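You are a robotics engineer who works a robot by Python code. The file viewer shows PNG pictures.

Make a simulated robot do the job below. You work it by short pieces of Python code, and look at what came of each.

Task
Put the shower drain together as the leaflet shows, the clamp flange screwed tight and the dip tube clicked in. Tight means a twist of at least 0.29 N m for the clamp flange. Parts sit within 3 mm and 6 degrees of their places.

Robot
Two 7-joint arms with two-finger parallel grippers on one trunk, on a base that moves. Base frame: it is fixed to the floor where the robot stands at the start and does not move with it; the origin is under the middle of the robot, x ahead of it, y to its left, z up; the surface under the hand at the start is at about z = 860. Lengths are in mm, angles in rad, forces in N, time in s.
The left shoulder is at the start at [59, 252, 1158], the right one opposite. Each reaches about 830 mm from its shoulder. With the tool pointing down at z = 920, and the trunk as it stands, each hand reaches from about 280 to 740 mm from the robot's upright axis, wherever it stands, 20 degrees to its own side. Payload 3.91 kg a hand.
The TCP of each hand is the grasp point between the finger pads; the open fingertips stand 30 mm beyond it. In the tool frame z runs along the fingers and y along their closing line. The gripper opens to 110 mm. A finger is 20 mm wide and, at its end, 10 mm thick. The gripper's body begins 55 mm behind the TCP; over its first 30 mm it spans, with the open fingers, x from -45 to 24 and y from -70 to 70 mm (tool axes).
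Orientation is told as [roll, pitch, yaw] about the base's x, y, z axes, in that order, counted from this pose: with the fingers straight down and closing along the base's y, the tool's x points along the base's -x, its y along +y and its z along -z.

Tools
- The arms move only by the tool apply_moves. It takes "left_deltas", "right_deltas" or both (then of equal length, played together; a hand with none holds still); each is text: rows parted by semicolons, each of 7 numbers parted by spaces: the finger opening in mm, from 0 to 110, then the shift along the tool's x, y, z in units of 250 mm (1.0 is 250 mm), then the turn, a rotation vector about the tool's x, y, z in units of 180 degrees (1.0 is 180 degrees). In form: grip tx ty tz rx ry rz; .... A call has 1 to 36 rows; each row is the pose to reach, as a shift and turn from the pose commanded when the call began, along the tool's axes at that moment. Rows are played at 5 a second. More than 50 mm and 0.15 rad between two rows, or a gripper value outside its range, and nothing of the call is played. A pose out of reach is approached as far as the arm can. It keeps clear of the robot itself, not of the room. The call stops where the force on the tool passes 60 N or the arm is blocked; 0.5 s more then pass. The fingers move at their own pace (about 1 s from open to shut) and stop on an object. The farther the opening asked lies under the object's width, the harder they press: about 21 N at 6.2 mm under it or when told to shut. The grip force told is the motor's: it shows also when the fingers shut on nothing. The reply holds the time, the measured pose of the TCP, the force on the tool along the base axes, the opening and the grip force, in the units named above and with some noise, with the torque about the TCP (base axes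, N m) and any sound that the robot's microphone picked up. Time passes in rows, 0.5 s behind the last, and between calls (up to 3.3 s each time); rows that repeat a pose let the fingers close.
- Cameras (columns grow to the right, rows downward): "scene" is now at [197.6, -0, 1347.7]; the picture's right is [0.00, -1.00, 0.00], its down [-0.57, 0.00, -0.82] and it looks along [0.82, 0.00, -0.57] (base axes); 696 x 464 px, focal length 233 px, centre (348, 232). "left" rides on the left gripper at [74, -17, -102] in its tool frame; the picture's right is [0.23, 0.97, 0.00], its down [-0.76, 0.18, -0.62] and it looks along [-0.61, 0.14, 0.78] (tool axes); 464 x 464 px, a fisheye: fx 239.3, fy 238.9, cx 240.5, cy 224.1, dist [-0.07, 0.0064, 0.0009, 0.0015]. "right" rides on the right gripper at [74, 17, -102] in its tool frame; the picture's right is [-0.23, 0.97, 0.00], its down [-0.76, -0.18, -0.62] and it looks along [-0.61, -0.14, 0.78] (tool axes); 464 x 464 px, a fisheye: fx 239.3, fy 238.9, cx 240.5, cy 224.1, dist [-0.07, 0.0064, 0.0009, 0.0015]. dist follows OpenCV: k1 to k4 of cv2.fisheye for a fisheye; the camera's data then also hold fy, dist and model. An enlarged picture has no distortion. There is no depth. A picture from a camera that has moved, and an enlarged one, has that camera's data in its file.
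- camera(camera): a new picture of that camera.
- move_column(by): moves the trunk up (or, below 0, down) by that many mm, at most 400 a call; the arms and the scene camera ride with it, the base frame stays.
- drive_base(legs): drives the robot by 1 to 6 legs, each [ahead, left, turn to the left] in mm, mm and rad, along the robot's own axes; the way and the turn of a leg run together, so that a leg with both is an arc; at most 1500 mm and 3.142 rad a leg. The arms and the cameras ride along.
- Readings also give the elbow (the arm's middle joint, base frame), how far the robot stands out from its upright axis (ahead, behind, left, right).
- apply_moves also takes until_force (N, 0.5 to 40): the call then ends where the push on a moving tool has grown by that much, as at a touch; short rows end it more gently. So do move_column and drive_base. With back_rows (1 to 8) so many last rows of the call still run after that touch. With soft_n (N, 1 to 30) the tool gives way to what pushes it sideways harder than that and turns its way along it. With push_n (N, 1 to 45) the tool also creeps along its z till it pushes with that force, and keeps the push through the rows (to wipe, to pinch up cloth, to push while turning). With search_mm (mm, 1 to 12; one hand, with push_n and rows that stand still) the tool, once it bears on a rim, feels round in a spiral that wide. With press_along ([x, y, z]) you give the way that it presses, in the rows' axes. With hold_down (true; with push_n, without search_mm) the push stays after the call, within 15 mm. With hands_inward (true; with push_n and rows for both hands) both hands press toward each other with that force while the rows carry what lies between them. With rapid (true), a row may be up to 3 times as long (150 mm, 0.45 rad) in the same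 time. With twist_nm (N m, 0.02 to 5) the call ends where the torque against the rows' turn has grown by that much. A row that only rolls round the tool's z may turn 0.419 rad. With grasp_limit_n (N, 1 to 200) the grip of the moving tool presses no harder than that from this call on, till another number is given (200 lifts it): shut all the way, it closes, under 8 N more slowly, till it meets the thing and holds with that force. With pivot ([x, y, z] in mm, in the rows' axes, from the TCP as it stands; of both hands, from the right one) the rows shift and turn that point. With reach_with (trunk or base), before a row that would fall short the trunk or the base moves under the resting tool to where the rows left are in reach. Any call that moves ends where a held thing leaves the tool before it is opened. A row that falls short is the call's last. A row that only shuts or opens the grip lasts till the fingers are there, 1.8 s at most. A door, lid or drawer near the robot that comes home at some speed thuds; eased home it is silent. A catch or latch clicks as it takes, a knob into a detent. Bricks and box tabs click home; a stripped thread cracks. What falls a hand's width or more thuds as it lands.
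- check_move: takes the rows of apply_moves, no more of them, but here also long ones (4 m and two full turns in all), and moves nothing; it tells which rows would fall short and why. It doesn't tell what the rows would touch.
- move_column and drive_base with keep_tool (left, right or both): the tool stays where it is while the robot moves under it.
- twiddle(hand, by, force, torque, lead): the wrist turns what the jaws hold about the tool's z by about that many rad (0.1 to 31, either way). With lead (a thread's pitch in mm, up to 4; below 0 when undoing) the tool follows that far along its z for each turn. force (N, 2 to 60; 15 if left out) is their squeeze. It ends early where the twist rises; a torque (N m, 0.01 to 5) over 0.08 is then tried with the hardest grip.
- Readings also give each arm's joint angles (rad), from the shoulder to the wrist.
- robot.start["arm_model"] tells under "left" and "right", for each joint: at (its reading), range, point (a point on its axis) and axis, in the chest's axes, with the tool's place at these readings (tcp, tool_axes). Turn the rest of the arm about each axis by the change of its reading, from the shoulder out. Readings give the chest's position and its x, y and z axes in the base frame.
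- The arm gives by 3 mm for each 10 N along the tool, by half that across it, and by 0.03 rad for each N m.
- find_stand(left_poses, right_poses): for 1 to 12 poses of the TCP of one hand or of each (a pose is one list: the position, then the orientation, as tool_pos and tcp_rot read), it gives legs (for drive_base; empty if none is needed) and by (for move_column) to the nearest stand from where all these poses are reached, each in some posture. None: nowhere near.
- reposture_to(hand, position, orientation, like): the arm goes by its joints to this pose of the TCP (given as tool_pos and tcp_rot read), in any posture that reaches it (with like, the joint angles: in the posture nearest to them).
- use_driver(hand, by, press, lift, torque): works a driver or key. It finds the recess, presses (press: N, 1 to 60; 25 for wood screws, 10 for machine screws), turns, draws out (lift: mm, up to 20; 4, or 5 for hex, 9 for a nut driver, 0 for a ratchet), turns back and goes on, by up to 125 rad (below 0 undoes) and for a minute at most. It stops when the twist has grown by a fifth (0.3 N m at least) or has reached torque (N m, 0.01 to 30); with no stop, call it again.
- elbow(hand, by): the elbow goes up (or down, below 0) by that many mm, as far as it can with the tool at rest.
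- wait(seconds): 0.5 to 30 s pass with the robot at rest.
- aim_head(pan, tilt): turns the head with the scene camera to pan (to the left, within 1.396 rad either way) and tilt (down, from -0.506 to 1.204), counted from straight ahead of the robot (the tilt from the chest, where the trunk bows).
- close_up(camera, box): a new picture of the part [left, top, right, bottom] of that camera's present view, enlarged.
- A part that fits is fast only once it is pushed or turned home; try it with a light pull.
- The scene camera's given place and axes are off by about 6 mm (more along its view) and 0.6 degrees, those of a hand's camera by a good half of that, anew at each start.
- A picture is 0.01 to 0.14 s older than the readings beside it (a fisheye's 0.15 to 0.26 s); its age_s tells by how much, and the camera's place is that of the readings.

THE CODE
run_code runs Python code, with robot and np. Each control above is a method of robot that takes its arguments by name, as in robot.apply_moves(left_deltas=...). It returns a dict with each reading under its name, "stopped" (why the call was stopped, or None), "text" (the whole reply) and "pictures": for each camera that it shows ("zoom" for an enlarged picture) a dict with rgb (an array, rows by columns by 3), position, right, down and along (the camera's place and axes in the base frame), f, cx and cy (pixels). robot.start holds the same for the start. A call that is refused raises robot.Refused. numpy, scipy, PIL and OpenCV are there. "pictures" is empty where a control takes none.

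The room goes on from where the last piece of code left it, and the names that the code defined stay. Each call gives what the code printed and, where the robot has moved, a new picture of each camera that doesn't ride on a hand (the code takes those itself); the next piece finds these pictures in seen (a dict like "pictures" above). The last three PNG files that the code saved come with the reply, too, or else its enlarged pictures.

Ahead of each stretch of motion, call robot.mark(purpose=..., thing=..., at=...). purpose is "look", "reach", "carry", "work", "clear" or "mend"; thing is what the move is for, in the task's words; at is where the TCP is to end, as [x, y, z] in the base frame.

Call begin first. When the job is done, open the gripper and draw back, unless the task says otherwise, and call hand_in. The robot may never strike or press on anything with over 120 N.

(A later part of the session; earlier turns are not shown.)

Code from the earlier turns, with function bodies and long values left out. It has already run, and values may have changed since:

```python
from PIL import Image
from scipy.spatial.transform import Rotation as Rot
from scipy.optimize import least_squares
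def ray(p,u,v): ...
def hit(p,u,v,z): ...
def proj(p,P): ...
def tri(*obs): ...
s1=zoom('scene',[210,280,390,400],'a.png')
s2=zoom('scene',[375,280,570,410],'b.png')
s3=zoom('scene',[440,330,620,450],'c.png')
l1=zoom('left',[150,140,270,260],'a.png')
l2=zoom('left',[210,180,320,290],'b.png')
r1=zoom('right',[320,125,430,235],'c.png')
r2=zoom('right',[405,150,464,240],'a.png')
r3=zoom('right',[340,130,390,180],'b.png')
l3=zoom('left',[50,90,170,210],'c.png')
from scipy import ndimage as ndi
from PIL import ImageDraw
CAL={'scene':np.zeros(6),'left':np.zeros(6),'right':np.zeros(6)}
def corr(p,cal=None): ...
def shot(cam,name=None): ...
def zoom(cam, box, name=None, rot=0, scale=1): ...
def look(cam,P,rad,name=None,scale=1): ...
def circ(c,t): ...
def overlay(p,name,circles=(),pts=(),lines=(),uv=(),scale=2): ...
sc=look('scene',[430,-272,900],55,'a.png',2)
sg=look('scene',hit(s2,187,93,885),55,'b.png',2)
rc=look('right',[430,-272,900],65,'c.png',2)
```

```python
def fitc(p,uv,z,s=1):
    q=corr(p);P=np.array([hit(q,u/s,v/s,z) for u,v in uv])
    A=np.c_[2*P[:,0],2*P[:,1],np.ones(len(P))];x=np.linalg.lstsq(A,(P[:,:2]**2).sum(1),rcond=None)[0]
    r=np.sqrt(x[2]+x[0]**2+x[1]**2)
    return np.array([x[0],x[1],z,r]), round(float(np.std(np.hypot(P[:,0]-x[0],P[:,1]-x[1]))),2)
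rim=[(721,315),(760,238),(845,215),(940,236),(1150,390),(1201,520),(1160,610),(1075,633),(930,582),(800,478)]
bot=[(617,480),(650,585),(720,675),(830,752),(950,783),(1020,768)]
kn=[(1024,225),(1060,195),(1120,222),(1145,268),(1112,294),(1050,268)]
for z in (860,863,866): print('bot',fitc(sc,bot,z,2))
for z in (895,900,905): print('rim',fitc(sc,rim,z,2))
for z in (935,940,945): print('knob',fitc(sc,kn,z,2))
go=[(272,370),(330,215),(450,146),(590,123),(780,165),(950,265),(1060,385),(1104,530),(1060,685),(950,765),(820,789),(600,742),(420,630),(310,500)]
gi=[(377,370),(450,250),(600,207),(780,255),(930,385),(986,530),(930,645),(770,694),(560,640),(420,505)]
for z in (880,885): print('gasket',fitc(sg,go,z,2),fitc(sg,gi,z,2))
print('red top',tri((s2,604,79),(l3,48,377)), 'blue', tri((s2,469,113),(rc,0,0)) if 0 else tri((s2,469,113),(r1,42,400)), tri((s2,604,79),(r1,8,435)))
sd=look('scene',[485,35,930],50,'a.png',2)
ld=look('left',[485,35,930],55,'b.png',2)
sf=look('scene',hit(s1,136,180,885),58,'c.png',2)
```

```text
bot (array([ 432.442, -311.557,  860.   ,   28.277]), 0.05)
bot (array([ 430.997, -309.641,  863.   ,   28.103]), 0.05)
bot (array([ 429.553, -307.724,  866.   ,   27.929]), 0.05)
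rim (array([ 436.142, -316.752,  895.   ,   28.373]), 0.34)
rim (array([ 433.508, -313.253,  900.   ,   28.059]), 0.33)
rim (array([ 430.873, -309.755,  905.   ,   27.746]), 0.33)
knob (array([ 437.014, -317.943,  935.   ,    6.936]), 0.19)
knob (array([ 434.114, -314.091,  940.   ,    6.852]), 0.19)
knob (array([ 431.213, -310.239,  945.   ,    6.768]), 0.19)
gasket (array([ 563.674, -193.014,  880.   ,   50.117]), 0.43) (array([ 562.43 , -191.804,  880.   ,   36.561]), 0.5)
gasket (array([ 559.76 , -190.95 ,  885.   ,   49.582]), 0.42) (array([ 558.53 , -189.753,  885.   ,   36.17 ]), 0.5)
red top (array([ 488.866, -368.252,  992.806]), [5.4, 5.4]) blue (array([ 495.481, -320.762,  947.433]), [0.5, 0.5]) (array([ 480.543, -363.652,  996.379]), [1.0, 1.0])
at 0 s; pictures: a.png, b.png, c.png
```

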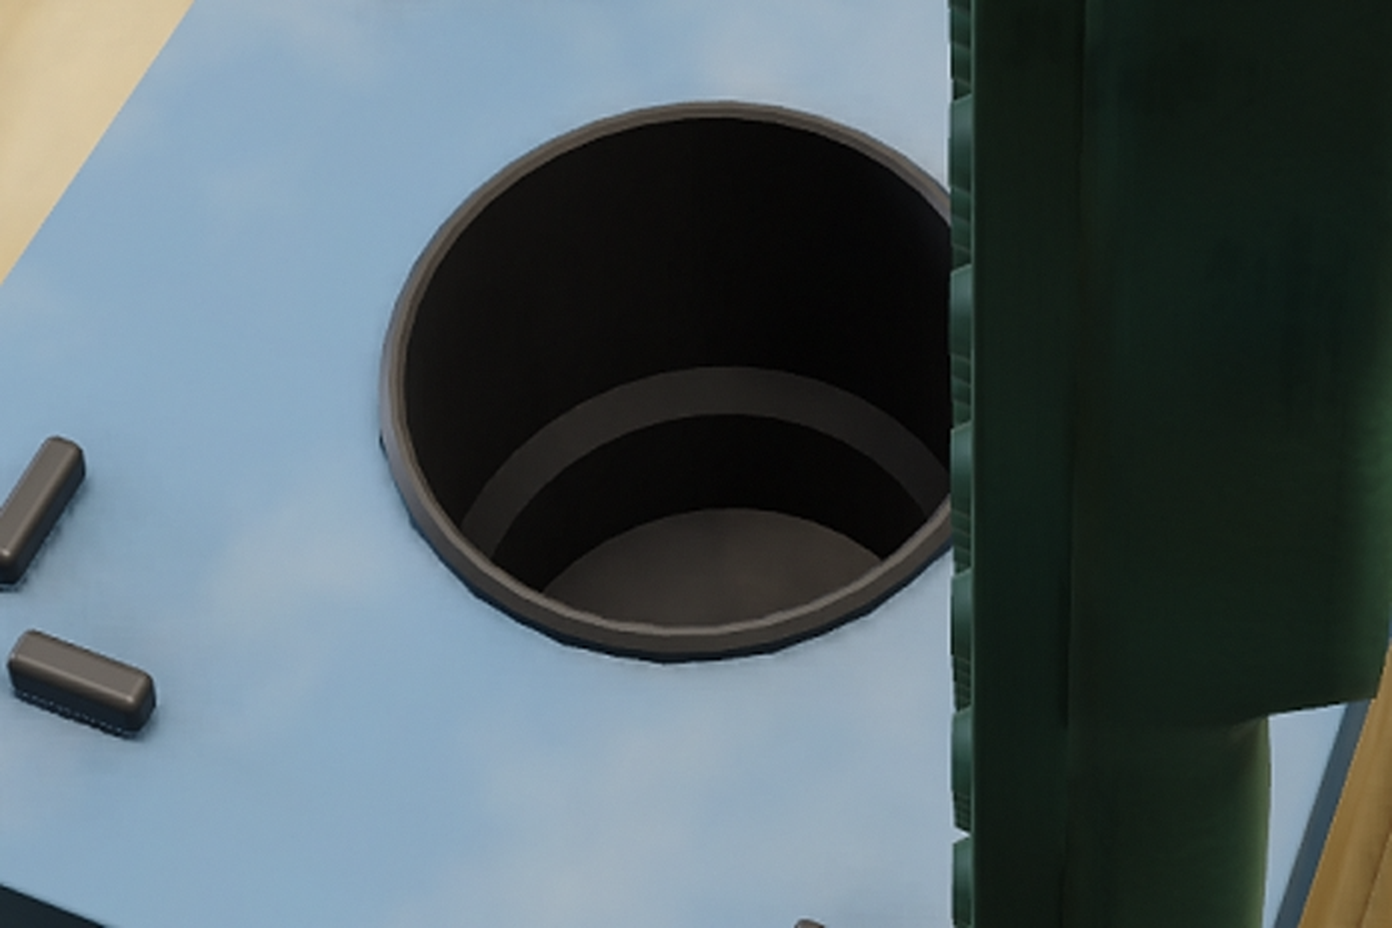

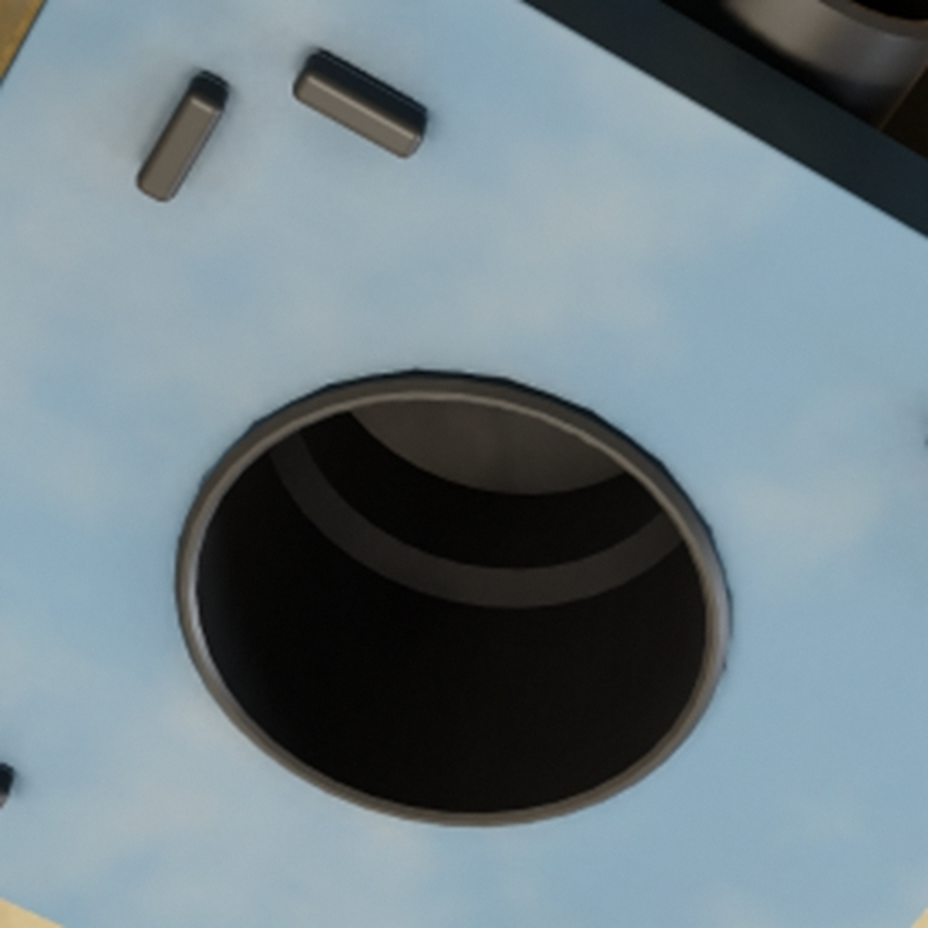

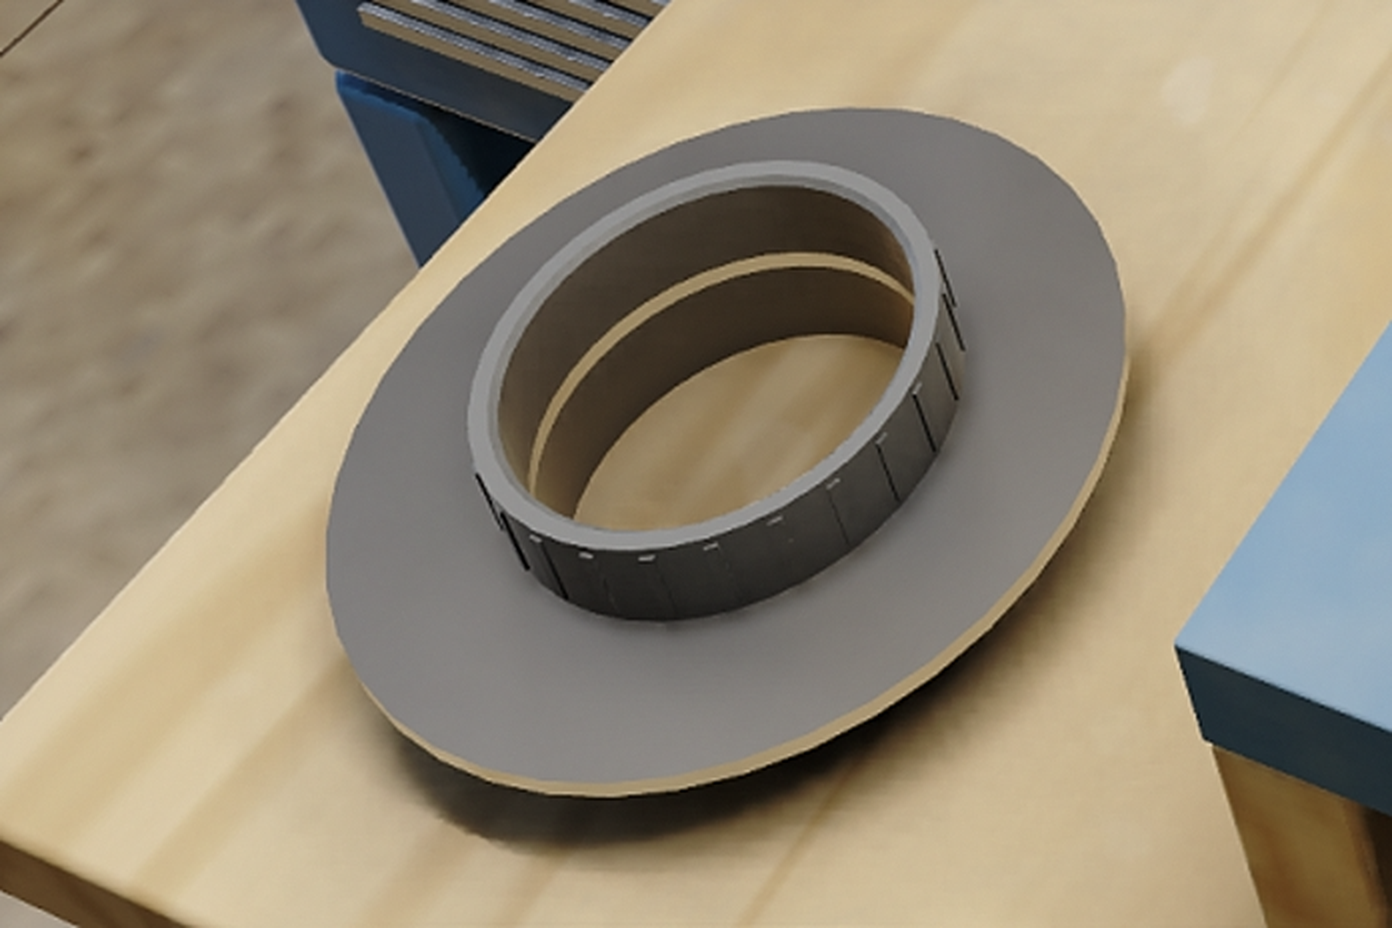

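```python
di=[(405,380),(450,250),(560,155),(710,117),(860,155),(940,220),(940,505),(830,595),(675,626),(530,583),(435,490)]
print('bore',fitc(sd,di,945,2))
dl=[(197,580),(230,480),(320,420),(435,400),(560,430),(660,510),(707,630),(660,740),(480,811),(330,775),(230,680)]
print('bore L',fitc(ld,dl,945,2))
lo=[(465,522),(520,445),(610,388),(725,366),(840,392),(930,460)]
li=[(492,555),(545,482),(630,430),(725,414),(830,435),(930,512)]
fl=[(545,590),(620,533),(730,508),(820,523),(880,556)]
for z in (885,890,895): print('ledge',fitc(sd,lo,z,2),fitc(sd,li,z,2))
for z in (865,870): print('floor',fitc(sd,fl,z,2))
fo=[(327,560),(370,395),(470,265),(620,165),(770,115),(880,108),(1020,145),(1105,235),(1126,340),(1090,480),(990,610),(850,712),(700,770),(590,783),(450,755),(360,675)]
fc=[(468,420),(520,305),(640,205),(790,160),(890,192),(938,280),(900,400),(790,502),(630,550),(520,520)]
fi=[(499,420),(550,310),(660,218),(780,185),(870,212),(915,295),(875,405),(770,497),(630,532),(540,503)]
fb=[(560,597),(665,622),(780,595),(880,520),(950,420)]
ft=[(575,515),(620,440),(720,362),(830,334),(900,347)]
for z in (877,880): print('plate',fitc(sf,fo,z,2),fitc(sf,fb,z,2))
for z in (893,897): print('collar',fitc(sf,fc,z,2),fitc(sf,fi,z,2))
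print('table',fitc(sf,ft,863,2))

R0=np.diag([-1.,1,-1])
def Rm(rpy): return Rot.from_euler('xyz',rpy).as_matrix()@R0
def rpy(R): return Rot.from_matrix(R@R0.T).as_euler('xyz')
S={k:v for k,v in robot.start.items()}
GR={'left':110.,'right':110.}
CMD={h:(np.array(S[h+'_tool_pos'],float),Rm(S[h+'_tcp_rot'])) for h in GR}
def upd(r):
    for k,v in r.items():
        if k!='pictures': S[k]=v
    return r
def pose(h): return np.array(S[h+'_tool_pos'],float),Rm(S[h+'_tcp_rot'])
def show(r,hs=('left','right')):
    other=[h for h in ('left','right') if h not in hs]
    for l in r['text'].split('\n'):
        if any(l.startswith(o+'_') for o in other): continue
        if l.startswith(('stands out','chest axes','head pan','trunk travel')): continue
        print(l)
def path(h,wps,blend=30):
    # wps: list of (pos, rpy, grip); gives dense samples with rounded corners
    p0,Ra=CMD[h]
    P=[p0]+[np.array(w[0],float) for w in wps]
    E=[rpy(Ra)]+[np.array(w[1],float) for w in wps]
    G=[GR[h]]+[w[2] for w in wps]
    V=np.array([np.r_[p,e*300,g] for p,e,g in zip(P,E,G)])
    pts=[V[0]]
    for i in range(1,len(V)-1):
        la=np.linalg.norm((V[i]-V[i-1])[:3])+1e-9;lb=np.linalg.norm((V[i+1]-V[i])[:3])+1e-9
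        a=V[i]+(V[i-1]-V[i])*min(blend/la,0.5);b=V[i]+(V[i+1]-V[i])*min(blend/lb,0.5)
        for t in np.linspace(0,1,12): pts.append((1-t)**2*a+2*t*(1-t)*V[i]+t*t*b)
    pts.append(V[-1]);pts=np.array(pts)
    d=np.diff(pts,axis=0)
    s=np.r_[0,np.cumsum(np.maximum(np.maximum(np.linalg.norm(d[:,:3],axis=1),np.linalg.norm(d[:,3:6],axis=1)),1e-6))]
    return pts,s
def rows(h,pts,s,n):
    p0,Ra=CMD[h];out=[]
    t=np.arange(1,n+1)/n; u=0.45*t+0.55*(3*t*t-2*t**3)
    for x in u*s[-1]:
        v=np.array([np.interp(x,s,pts[:,k]) for k in range(7)])
        d=Ra.T@(v[:3]-p0)/250; rv=Rot.from_matrix(Ra.T@Rm(v[3:6]/300)).as_rotvec()/np.pi
        out.append('%.2f '%np.clip(v[6],0,110)+' '.join('%.5f'%q for q in np.r_[d,rv]))
    return '; '.join(out)
def go(left=None,right=None,step=34,blend=30,check=False,hold=0,nmin=2,quiet=False,**kw):
    W={h:w for h,w in (('left',left),('right',right)) if w}
    PS={h:path(h,w,blend) for h,w in W.items()}
    n=max(nmin,int(np.ceil(max(s[-1] for _,s in PS.values())/step)))
    args={}
    for h,(p,s) in PS.items():
        t=rows(h,p,s,n); args[h+'_deltas']=t+('; '+t.split('; ')[-1])*hold
    if check:
        r=robot.check_move(**args); print(n,'rows:',r['text']); return r
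    r=upd(robot.apply_moves(**args,**kw))
    for h,w in W.items():
        GR[h]=w[-1][2]
        if r['stopped'] or any(k in kw for k in ('push_n','soft_n')): CMD[h]=pose(h)
        else: CMD[h]=(np.array(w[-1][0],float),Rm(w[-1][1]))
    if not quiet: show(r,tuple(W))
    return r
go(left=[([480,235,1060],[0,0,0],90)],right=[([431,-310,1060],[0,0,0],60)],check=True)
go(right=[([431,-310,1060],[0,0,0],60),([431,-310,960],[0,0,0],60),([431,-310,1080],[0,0,0],60),([490,35,1080],[0,0,0.5],60),([490,35,965],[0,0,0.5],60)],check=True)
go(right=[([431,-310,1060],[0,0,0],60),([431,-310,960],[0,0,0],60),([431,-310,1080],[0,0,0],60),([490,35,1080],[0,0,0.],60),([490,35,965],[0,0,0.],60)],check=True)
```

```text
bore (array([486.306,  34.423, 945.   ,  33.086]), 0.28)
bore L (array([497.496,  34.968, 945.   ,  33.254]), 0.33)
ledge (array([495.04 ,  36.369, 885.   ,  32.978]), 0.11) (array([490.556,  35.244, 885.   ,  30.455]), 0.2)
ledge (array([491.826,  35.976, 890.   ,  32.621]), 0.11) (array([487.39 ,  34.863, 890.   ,  30.126]), 0.2)
ledge (array([488.612,  35.583, 895.   ,  32.265]), 0.11) (array([484.224,  34.482, 895.   ,  29.797]), 0.2)
floor (array([491.075,  35.376, 865.   ,  29.763]), 0.08)
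floor (array([488.035,  35.009, 870.   ,  29.455]), 0.08)
plate (array([512.094, 229.408, 877.   ,  52.056]), 0.32) (array([511.245, 229.292, 877.   ,  29.408]), 0.28)
plate (array([510.089, 227.946, 880.   ,  51.725]), 0.32) (array([509.246, 227.831, 880.   ,  29.221]), 0.28)
collar (array([511.85 , 228.967, 893.   ,  29.738]), 0.37) (array([511.084, 228.369, 893.   ,  26.355]), 0.38)
collar (array([509.086, 226.952, 897.   ,  29.477]), 0.37) (array([508.327, 226.36 , 897.   ,  26.123]), 0.37)
table (array([508.425, 226.793, 863.   ,  26.392]), 0.07)
9 rows: right hand would fall short: row 3, 4, 5, 6, 7, 8, 9 (row 3: the arm would meet the robot's body; short by 16.0 mm and 0.0 rad; another posture of the arm reaches the last pose; with reach_with the robot looks for a place from which the rows are in reach)
27 rows: right hand would fall short: row 4, 5, 6, 7, 8, 9, 10, 11, 12, 13, 14, 15, 16, 17, 18, 19, 20, 21, 22, 23, 24, 25, 26, 27 (row 4: the arm would meet the robot's body; short by 27.0 mm and 0.0 rad; another posture of the arm reaches the last pose; with reach_with the robot looks for a place from which the rows are in reach)
27 rows: right hand would fall short: row 4, 5, 6, 7, 8, 9, 10, 11, 12, 13, 14, 15, 16, 17, 18, 19, 20, 21, 22, 23, 24, 25, 26, 27 (row 4: the arm would meet the robot's body; short by 27.0 mm and 0.0 rad; another posture of the arm reaches the last pose; with reach_with the robot looks for a place from which the rows are in reach)
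at 0 s; pictures: scene
```

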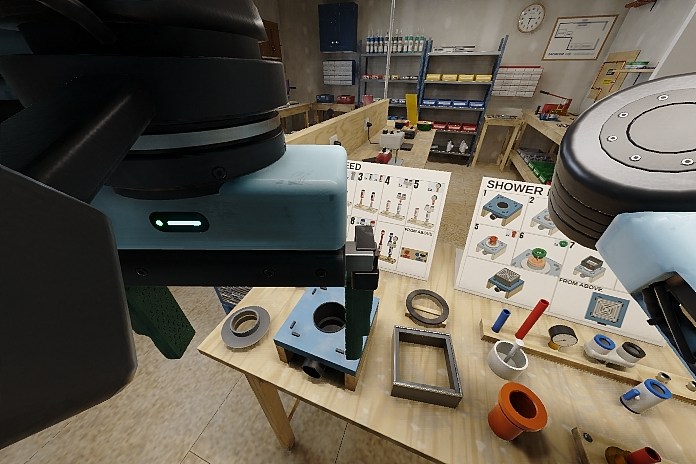

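```python
AM=robot.start['arm_model']
def fk(h,q,full=False):
    m=AM[h];T=np.eye(4);pts=[]
    for i in range(7):
        a=np.array(m['axis'][i]);a/=np.linalg.norm(a);p=np.array(m['point'][i])
        pts.append(T[:3,:3]@p+T[:3,3])
        R=Rot.from_rotvec(a*(q[i]-m['at'][i])).as_matrix();M=np.eye(4);M[:3,:3]=R;M[:3,3]=p-R@p;T=T@M
    C=np.array(S['chest axes']).T;c=np.array(S['chest position'])
    P=C@(T[:3,:3]@np.array(m['tcp'])+T[:3,3])+c;R=C@T[:3,:3]@np.array(m['tool_axes']).T
    if full: return P,R,[C@x+c for x in pts]
    return P,R
for h in GR: print(fk(h,S[h+'_joint angles'],True))
def ik(h,P,E,q0,w=3.):
    rg=np.array(AM[h]['range']);Rt=Rm(E);mid=rg.mean(1);hw=(rg[:,1]-rg[:,0])/2
    def f(q):
        p,R=fk(h,q);return np.r_[p-P,300*Rot.from_matrix(R@Rt.T).as_rotvec(),w*((q-mid)/hw)**3]
    r=least_squares(f,np.clip(q0,rg[:,0]+1e-3,rg[:,1]-1e-3),bounds=(rg[:,0],rg[:,1]))
    return r.x,np.linalg.norm(r.fun[:6])
rng=np.random.default_rng(0)
for P,E in [([431,-310,1060],[0,0,0]),([490,35,965],[0,0,0.5])]:
    sols=[]
    for k in range(30):
        rg=np.array(AM['right']['range']);q,e=ik('right',np.array(P),E,rng.uniform(rg[:,0],rg[:,1]))
        if e<1 and not any(np.abs(q-s).max()<0.2 for s in sols): sols.append(q)
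    print(P)
    for q in sols: print(q,fk('right',q,True)[2][3])
```

```text
(array([ 294.323,   57.965, 1212.568]), array([[-1.   , -0.001, -0.001],
       [-0.001,  1.   , -0.002],
       [ 0.001, -0.002, -1.   ]]), [array([  59.066,  182.1  , 1157.732]), array([  59.066,  252.1  , 1157.732]), array([ 144.003,  287.772, 1196.196]), array([ 346.304,  345.097, 1300.88 ]), array([ 346.603,  252.272, 1344.865]), array([ 294.539,   58.332, 1402.512]), array([ 294.479,   58.213, 1347.565])])
(array([ 232.85 , -464.421, 1203.208]), array([[-1.   , -0.001, -0.002],
       [-0.001,  1.   , -0.001],
       [ 0.002, -0.001, -1.   ]]), [array([  59.066, -181.9  , 1157.732]), array([  59.066, -251.9  , 1157.732]), array([ 151.288, -231.464, 1190.136]), array([ 366.011, -208.51 , 1282.589]), array([ 339.221, -295.888, 1329.742]), array([ 233.148, -464.26 , 1393.243]), array([ 233.035, -464.249, 1338.205])])
[431, -310, 1060]
[-0.291  2.152  0.816  2.037 -1.186  1.388 -2.301] [ 207.451 -518.086 1294.88 ]
[ 2.255  1.112 -1.582  2.037 -1.373  1.712 -2.204] [ 227.801 -537.104 1200.951]
[-0.291  2.152  0.816  2.037  1.956 -1.388  0.841] [ 207.413 -518.179 1294.74 ]
[ 2.249  1.113 -1.575  2.037  1.767 -1.715  0.938] [ 227.935 -537.145 1200.15 ]
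[490, 35, 965]
[ 2.071  0.105 -1.668  1.458  1.649 -1.489  0.846] [ 392.62  -257.111 1177.747]
[ 2.102  0.101 -1.709  1.458 -1.457  1.456 -2.298] [ 391.958 -255.96  1186.922]
at 0 s; pictures: none, as the robot has not moved
```

```python
q0=np.array(S['right_joint angles'])
for q1 in ([2.255,1.112,-1.582,2.037,-1.373,1.712,-2.204],[2.249,1.113,-1.575,2.037,1.767,-1.715,0.938]):
    q1,e=ik('right',np.array([420,-315,1090]),[0,0,0],np.array(q1));print(q1,e)
    for t in np.linspace(0,1,9):
        P,R,J=fk('right',q0+t*(q1-q0),True);print(P.round(0),R[:,2].round(2),J[3].round(0))
    for P,E in [([431,-310,955],[0,0,0]),([490,35,965],[0,0,-0.3]),([490,35,1080],[0,0,0.5]),([560,-190,905],[0,0,-0.3]),([334,-255,965],[0,0,0]),([334,-255,1100],[0,0,0]),([415,-195,925],[0,0,-0.17])]:
        print('  ',P,ik('right',np.array(P),E,q1))
```

```text
[ 2.318  1.128 -1.558  2.042 -1.311  1.773 -2.201] 0.02555101765193063
[ 233. -464. 1203.] [-0. -0. -1.] [ 366. -209. 1283.]
[ 138. -448. 1264.] [-0.19 -0.05 -0.98] [ 366. -258. 1289.]
[  74. -384. 1312.] [-0.34  0.01 -0.94] [ 361. -305. 1291.]
[  61. -294. 1342.] [-0.41  0.15 -0.9 ] [ 350. -350. 1289.]
[ 104. -210. 1346.] [-0.37  0.3  -0.88] [ 336. -393. 1282.]
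[ 191. -159. 1321.] [-0.24  0.39 -0.89] [ 316. -434. 1270.]
[ 293. -162. 1266.] [-0.09  0.35 -0.93] [ 291. -473. 1254.]
[ 379. -219. 1186.] [ 0.01  0.21 -0.98] [ 259. -509. 1234.]
[ 420. -315. 1090.] [ 0.  0. -1.] [ 220. -540. 1211.]
   [431, -310, 955] (array([ 1.997,  1.135, -1.605,  2.079, -1.592,  1.538, -2.197]), np.float64(0.01426556356513355))
   [490, 35, 965] (array([ 2.112,  0.1  , -1.722,  1.458, -1.446,  1.445, -1.5  ]), np.float64(0.015742484231636905))
   [490, 35, 1080] (array([ 2.307,  0.092, -1.639,  1.393, -1.265,  1.586, -2.348]), np.float64(0.029398177541769634))
   [560, -190, 905] (array([ 1.968,  0.591, -1.707,  1.505, -1.589,  1.414, -1.924]), np.float64(0.00964091224807424))
   [334, -255, 965] (array([ 2.021,  1.147, -1.602,  2.448, -1.577,  1.555, -1.841]), np.float64(0.06659416072642038))
   [334, -255, 1100] (array([ 2.351,  1.101, -1.459,  2.343, -1.157,  1.756, -1.852]), np.float64(0.03931395565505557))
   [415, -195, 925] (array([ 1.999,  0.841, -1.707,  2.131, -1.647,  1.455, -1.677]), np.float64(0.016755237398554133))
[ 2.316  1.129 -1.555  2.042  1.83  -1.774  0.941] 0.026875418130570608
[ 233. -464. 1203.] [-0. -0. -1.] [ 366. -209. 1283.]
[ 127. -550. 1304.] [-0.25 -0.59 -0.77] [ 366. -258. 1289.]
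[  16. -525. 1454.] [-0.65 -0.73 -0.2 ] [ 361. -305. 1291.]
[ -24. -382. 1589.] [-0.86 -0.31  0.4 ] [ 351. -350. 1289.]
[  57. -193. 1643.] [-0.62  0.39  0.68] [ 336. -393. 1282.]
[ 231.  -66. 1580.] [-0.03  0.88  0.47] [ 316. -434. 1270.]
[ 400.  -64. 1421.] [ 0.48  0.87 -0.11] [ 291. -473. 1254.]
[ 471. -171. 1232.] [ 0.5   0.46 -0.74] [ 259. -509. 1234.]
[ 420. -315. 1090.] [ 0.  0. -1.] [ 220. -540. 1211.]
   [431, -310, 955] (array([ 1.971,  1.136, -1.574,  2.079,  1.544, -1.549,  0.944]), np.float64(0.016590940054918915))
   [490, 35, 965] (array([ 2.072,  0.105, -1.67 ,  1.458,  1.651, -1.488,  1.646]), np.float64(0.016882430700940743))
   [490, 35, 1080] (array([ 2.288,  0.093, -1.612,  1.393,  1.853, -1.606,  0.8  ]), np.float64(0.024376576492662515))
   [560, -190, 905] (array([ 1.921,  0.595, -1.636,  1.505,  1.511, -1.456,  1.216]), np.float64(0.010407251621441018))
   [334, -255, 965] (array([ 2.008,  1.148, -1.588,  2.448,  1.563, -1.561,  1.3  ]), np.float64(0.067606930609265))
   [334, -255, 1100] (array([ 2.35 ,  1.102, -1.457,  2.343,  1.985, -1.757,  1.289]), np.float64(0.041724566028946905))
   [415, -195, 925] (array([ 1.969,  0.844, -1.672,  2.131,  1.485, -1.476,  1.463]), np.float64(0.017855104252671356))
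at 0 s; pictures: none, as the robot has not moved
```

```python
# a few more start pictures for calibration
l4=look('left',[420,-140,900],90); l5=look('left',[508,227,885],60); l6=look('left',[431,-310,905],55); l7=look('left',[334,-255,925],55)
r4=look('right',[490,35,944],60); st=look('scene',[334,-255,915],60); sfr=look('scene',[420,-140,900],85); rfr=look('right',[420,-140,900],85)
go(left=[([500,228,1060],[0,0,0],84)],check=True)
robot.mark(purpose='reach',thing='clamp flange',at=[500,228,1060])
r=go(left=[([500,228,1060],[0,0,0],84)])
L1=shot('left','a.png')
```

```text
10 rows: every row is in reach
time: 2.5
left_tool_pos: [500.8, 226.2, 1061.0]
left_tcp_rot: [-0.002, 0.002, -0.001]
left_force: [-0.3, 0.2, 0.6]
left_moment: [0.01, 0.02, 0.02]
left_finger_gap: 84.2
left_grip_force: 0.0
left_joint angles: [2.145, 0.785, -1.484, 1.768, 1.712, -1.735, 0.998]
left_elbow: [314.6, 466.5, 1195.1]
left joints allow a turn about the tool's z of: [4.014, -1.92]
robot x, y, heading: [3.4, 0.8, -0.002]
chest position: [41.0, 0.0, 1165.9]
at 3 s; pictures: scene, a.png
```

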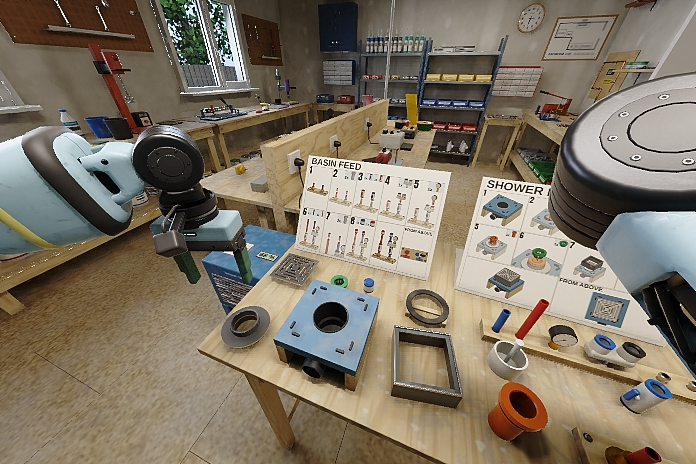

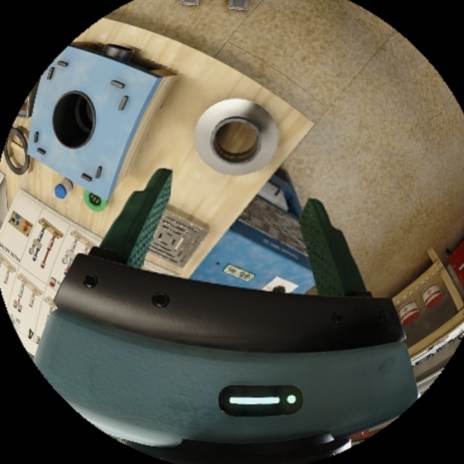

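```python
sb=look('scene',[487,35,935],115); sd2=look('scene',[487,35,935],50); sgr=look('scene',[665,160,880],70); ssv=look('scene',[635,24,880],40)
robot.mark(purpose='reach',thing='trap cup',at=[428,-312,1085])
try:
    r=upd(robot.reposture_to(hand='right',position=[428,-312,1085],orientation=[0,0,-0.3],like=[2.318,1.128,-1.558,2.042,-1.311,1.773,-1.9]))
    show(r); CMD['right']=pose('right')
    R1=shot('right','a.png')
except robot.Refused as e: print(e)
```

```text
time: 8.5
left_tool_pos: [500.8, 226.3, 1061.0]
left_tcp_rot: [-0.002, 0.002, -0.001]
left_force: [-0.6, 1.0, -0.1]
left_moment: [0.01, -0.02, 0.02]
left_finger_gap: 84.2
left_grip_force: 0.1
left_joint angles: [2.143, 0.785, -1.484, 1.768, 1.71, -1.735, 0.998]
left_elbow: [311.1, 469.1, 1198.5]
right_tool_pos: [428.1, -312.2, 1085.2]
right_tcp_rot: [0.005, 0.0, -0.303]
right_force: [-0.1, 0.2, -0.2]
right_moment: [0.0, -0.04, -0.01]
right_finger_gap: 109.9
right_grip_force: 0.1
right_joint angles: [2.239, 1.108, -1.485, 2.019, -1.34, 1.785, -1.901]
right_elbow: [228.7, -537.1, 1200.8]
robot x, y, heading: [3.4, 0.8, -0.002]
chest position: [40.9, 0.1, 1166.3]
at 8 s; pictures: scene, a.png
```

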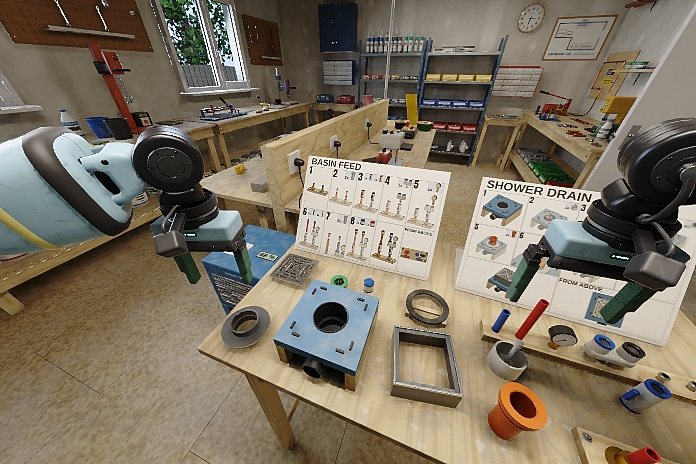

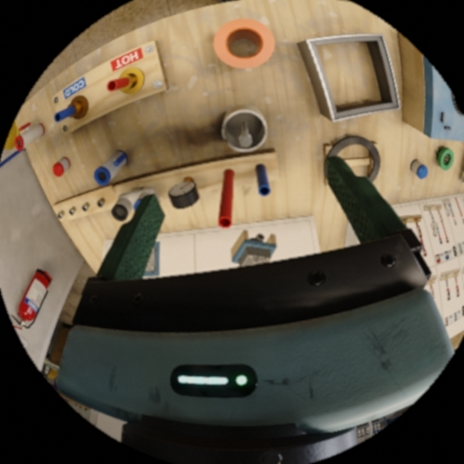

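```python
Rc1=look('right',[431,-310,905],45,'a.png',2)
Rt1=look('right',[334,-255,940],45,'b.png',2)
Rf1=look('right',[420,-140,900],90)
Rg1=look('right',[560,-190,880],60)
Ld1=look('left',[487,35,940],55,'c.png',2)
Lb1=look('left',[487,35,940],110)
Lf1=look('left',[508,227,885],62)
Lg1=look('left',[665,160,880],70)
Ls1=look('left',[635,24,880],35)
```

```text
at 8 s; pictures: a.png, b.png, c.png
```

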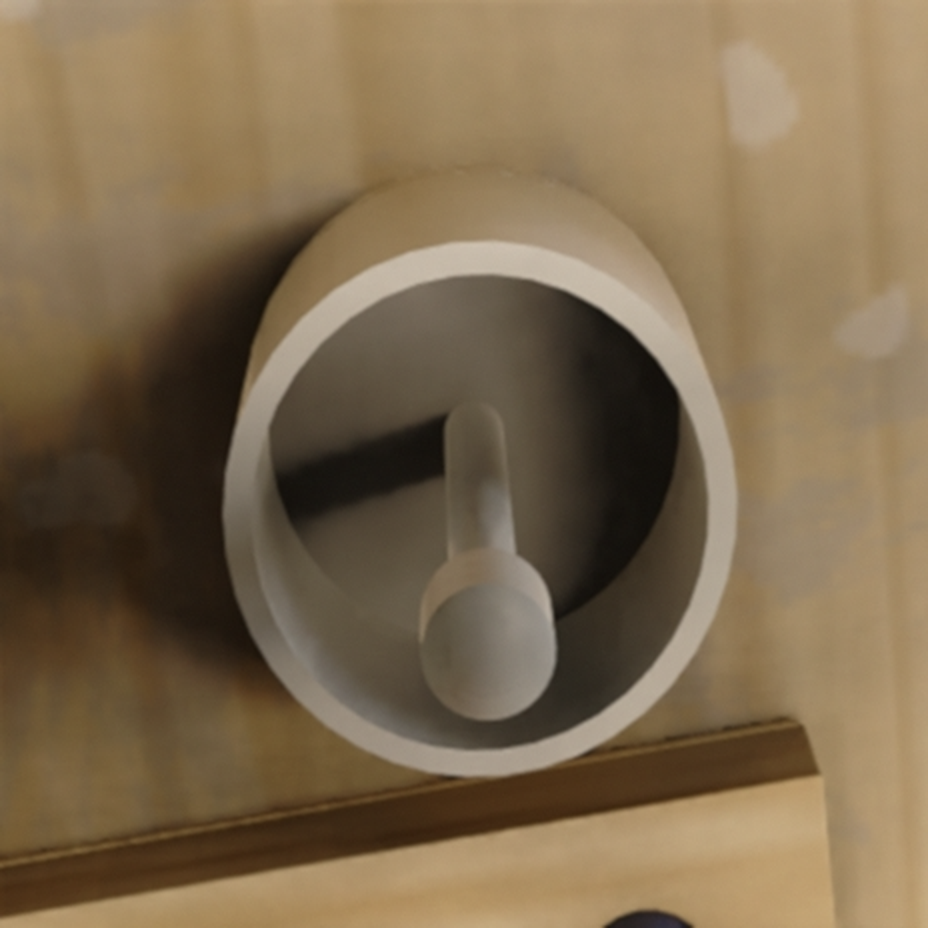

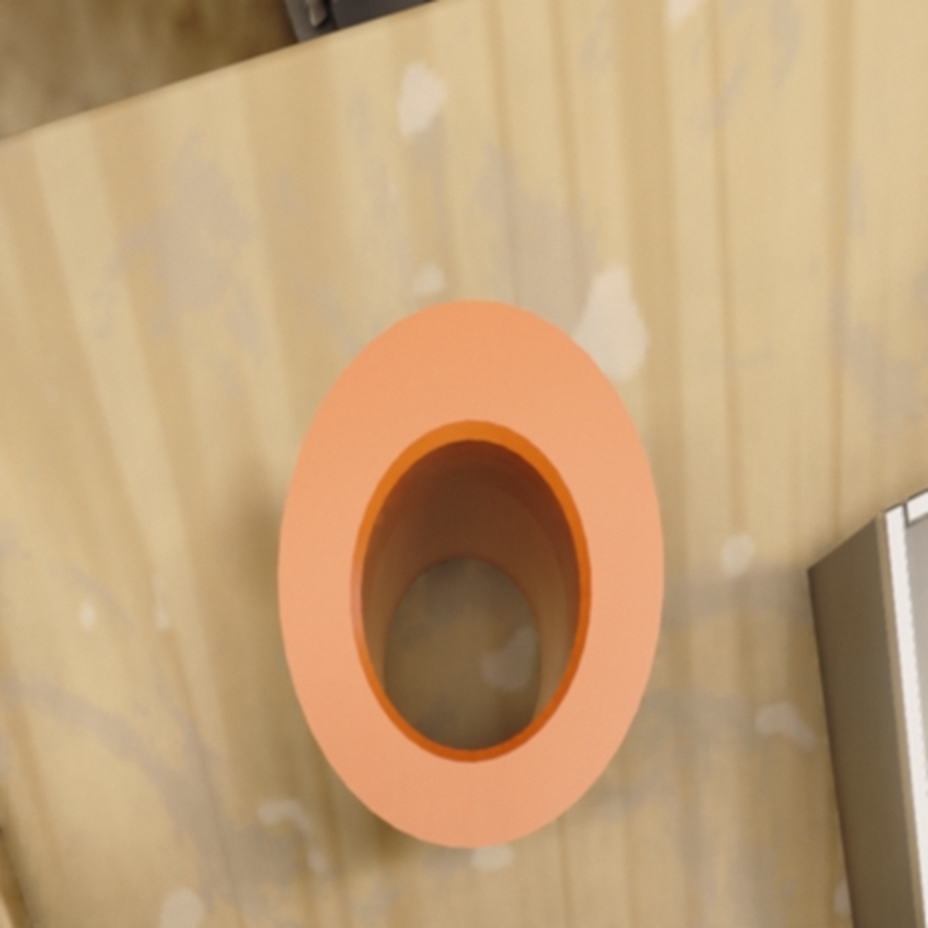

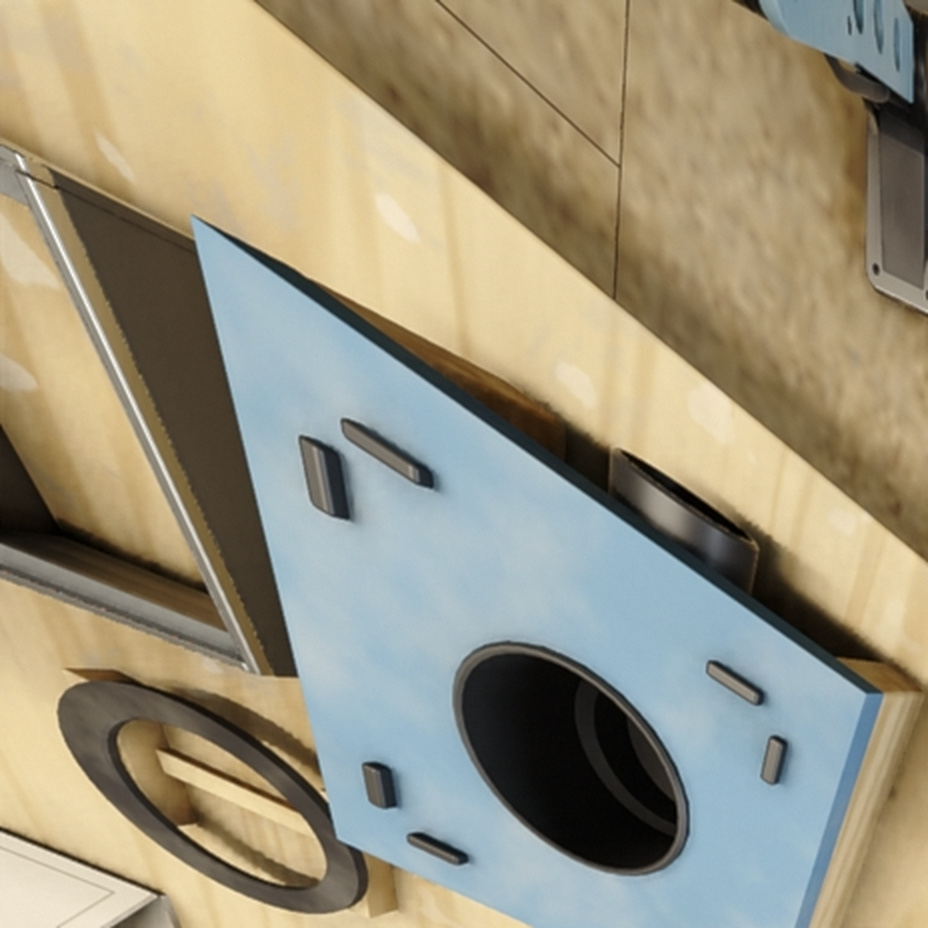

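```python
def hits(q,uv,z):
    uv=np.asarray(uv,float)
    d=np.outer((uv[:,0]-q['cx'])/q['f'],q['right'])+np.outer((uv[:,1]-q['cy'])/q['f'],q['down'])+q['along']
    return q['position']+d*((z-q['position'][2])/d[:,2])[:,None]
def snap(p,c,ws=(4,2,1.5),arc=(0,360),sign=0,minG=2.0,n=120):
    q=corr(p);im=ndi.gaussian_filter(p['rgb'].astype(float),(0.7,0.7,0));H,W=im.shape[:2]
    t=np.radians(np.linspace(arc[0],arc[1],n,endpoint=False));c=np.array(c,float)
    for w in ws:
        a=proj(q,circ(c,t));b=proj(q,circ(c,t+0.01));o=proj(q,circ(c+[0,0,0,0.2],t))-a
        T=b-a;N=np.stack([T[:,1],-T[:,0]],1);N/=np.linalg.norm(N,axis=1)[:,None];N*=np.sign((N*o).sum(1))[:,None]
        s=np.arange(-w-0.5,w+0.51,0.1);out=[]
        for A,nn in zip(a,N):
            X=A+s[:,None]*nn
            if X.min()<2 or X[:,0].max()>W-2 or X[:,1].max()>H-2: continue
            v=np.stack([ndi.map_coordinates(im[:,:,k],[X[:,1]-.5,X[:,0]-.5],order=1) for k in range(3)],1)
            g=v[10:]-v[:-10]; m=np.linalg.norm(g,axis=1)
            if sign: m=m*(np.sign(g.sum(1))==sign)
            m=ndi.gaussian_filter1d(m,3,mode='nearest');i=m.argmax()
            if m[i]>minG and 0<i<len(m)-1: out.append(X[i+5])
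        out=np.array(out);P=hits(q,out,c[2])
        f=lambda x:np.hypot(P[:,0]-x[0],P[:,1]-x[1])-x[2]
        x=least_squares(f,c[[0,1,3]],loss='cauchy',f_scale=0.2).x;c[[0,1,3]]=x
    e=np.abs(f(x));ok=e<max(0.2,3*np.median(e))
    return c,out[ok],round(float(np.std(f(x)[ok])),2)
OBS=[]  # (name,pic,uv)
CIR={}
PO=[];PTS={}
def addc(name,p,c=None,uv=None,z=None,s=2,**kw):
    if uv is not None: c,_=fitc(p,uv,z,s)
    if c is None: c=CIR[name]
    c,o,e=snap(p,c,**kw);OBS.append((name,p,o));CIR.setdefault(name,c.copy());print(name,p['cam'],c.round(2),len(o),e);return c
addc('cuprim',sc,uv=rim,z=903);addc('knob',sc,uv=kn,z=945,ws=(2,1.5))
addc('cuprim',Rc1,uv=[(223,510),(480,240),(738,505),(480,777)],z=903,ws=(3,2,1.5));addc('knob',Rc1,uv=[(421,650),(488,582),(557,650),(488,720)],z=945,ws=(2,1.5))
addc('tube',Rt1,uv=[(279,580),(472,300),(664,580),(472,848)],z=949)
addc('tube',r3,uv=[(120,305),(175,205),(270,165),(342,225),(290,325),(190,367)],z=949,s=1,ws=(3,2,1.5))
addc('tube',s3,uv=[(232,250),(280,202),(370,250),(416,340),(365,385),(275,335)],z=949,s=1,ws=(3,2,1.5))
addc('bore',sd,uv=di,z=945,sign=1,ws=(2,1.5));addc('bore',sd2,sign=1,ws=(2,1.5));addc('bore',ld,uv=dl,z=945,sign=1,ws=(2,1.5))
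addc('bore',Ld1,uv=[(463,700),(510,652),(620,710),(678,825),(635,866),(520,810)],z=945,sign=1,ws=(2,1.5))
addc('plate',sf,uv=fo,z=880,ws=(2,1.5));addc('collar',sf,uv=fc,z=896,ws=(2,1.5),sign=-1)
addc('gasket',sg,uv=go,z=882,ws=(2,1.5),arc=(-105,65))
overlay(Lf1,'a.png',[CIR['plate'],CIR['collar']]);overlay(l5,'b.png',[CIR['plate'],CIR['collar']]);overlay(sb,'c.png',[CIR['bore']])
```

```text
cuprim scene [ 431.7  -310.74  903.     28.  ] 107 0.07
knob scene [ 431.18 -310.3   945.      6.51] 117 0.05
cuprim right [ 434.48 -309.78  903.     28.02] 114 0.04
knob right [ 434.2  -309.6   945.      6.52] 112 0.04
tube right [ 338.51 -255.9   949.     28.78] 120 0.04
tube right [ 337.32 -255.03  949.     28.98] 119 0.07
tube scene [ 335.17 -255.06  949.     28.86] 116 0.08
bore scene [486.27  34.43 945.    33.31] 99 0.11
bore scene [486.3  34.4 945.   33.3] 116 0.08
bore left [497.68  35.02 945.    33.52] 118 0.08
bore left [494.85  34.73 945.    33.45] 91 0.16
plate scene [509.83 227.87 880.    51.55] 117 0.12
collar scene [510.02 227.82 896.    29.89] 118 0.08
Traceback (most recent call last):
  File "code17", line 41, in <module>
    addc('gasket',sg,uv=go,z=882,ws=(2,1.5),arc=(-105,65))
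    ~~~~^^^^^^^^^^^^^^^^^^^^^^^^^^^^^^^^^^^^^^^^^^^^^^^^^^
  File "code17", line 30, in addc
    if uv is not None: c,_=fitc(p,uv,z,s)
                           ~~~~^^^^^^^^^^
  File "code10", line 3, in fitc
    q=corr(p);P=np.array([hit(q,u/s,v/s,z) for u,v in uv])
                                                      ^^
TypeError: 'function' object is not iterable
at 8 s; pictures: none, as the robot has not moved
```

```python
addc('gasket',sg,c=[562.1,-192.2,882,49.9],ws=(3,2,1.5),arc=(-105,65))
overlay(Lf1,'a.png',[CIR['plate'],CIR['collar']]);overlay(l5,'b.png',[CIR['plate'],CIR['collar']]);overlay(sb,'c.png',[CIR['bore']])
```

```text
gasket scene [ 562.05 -191.69  882.     50.08] 120 0.07
at 8 s; pictures: a.png, b.png, c.png
```

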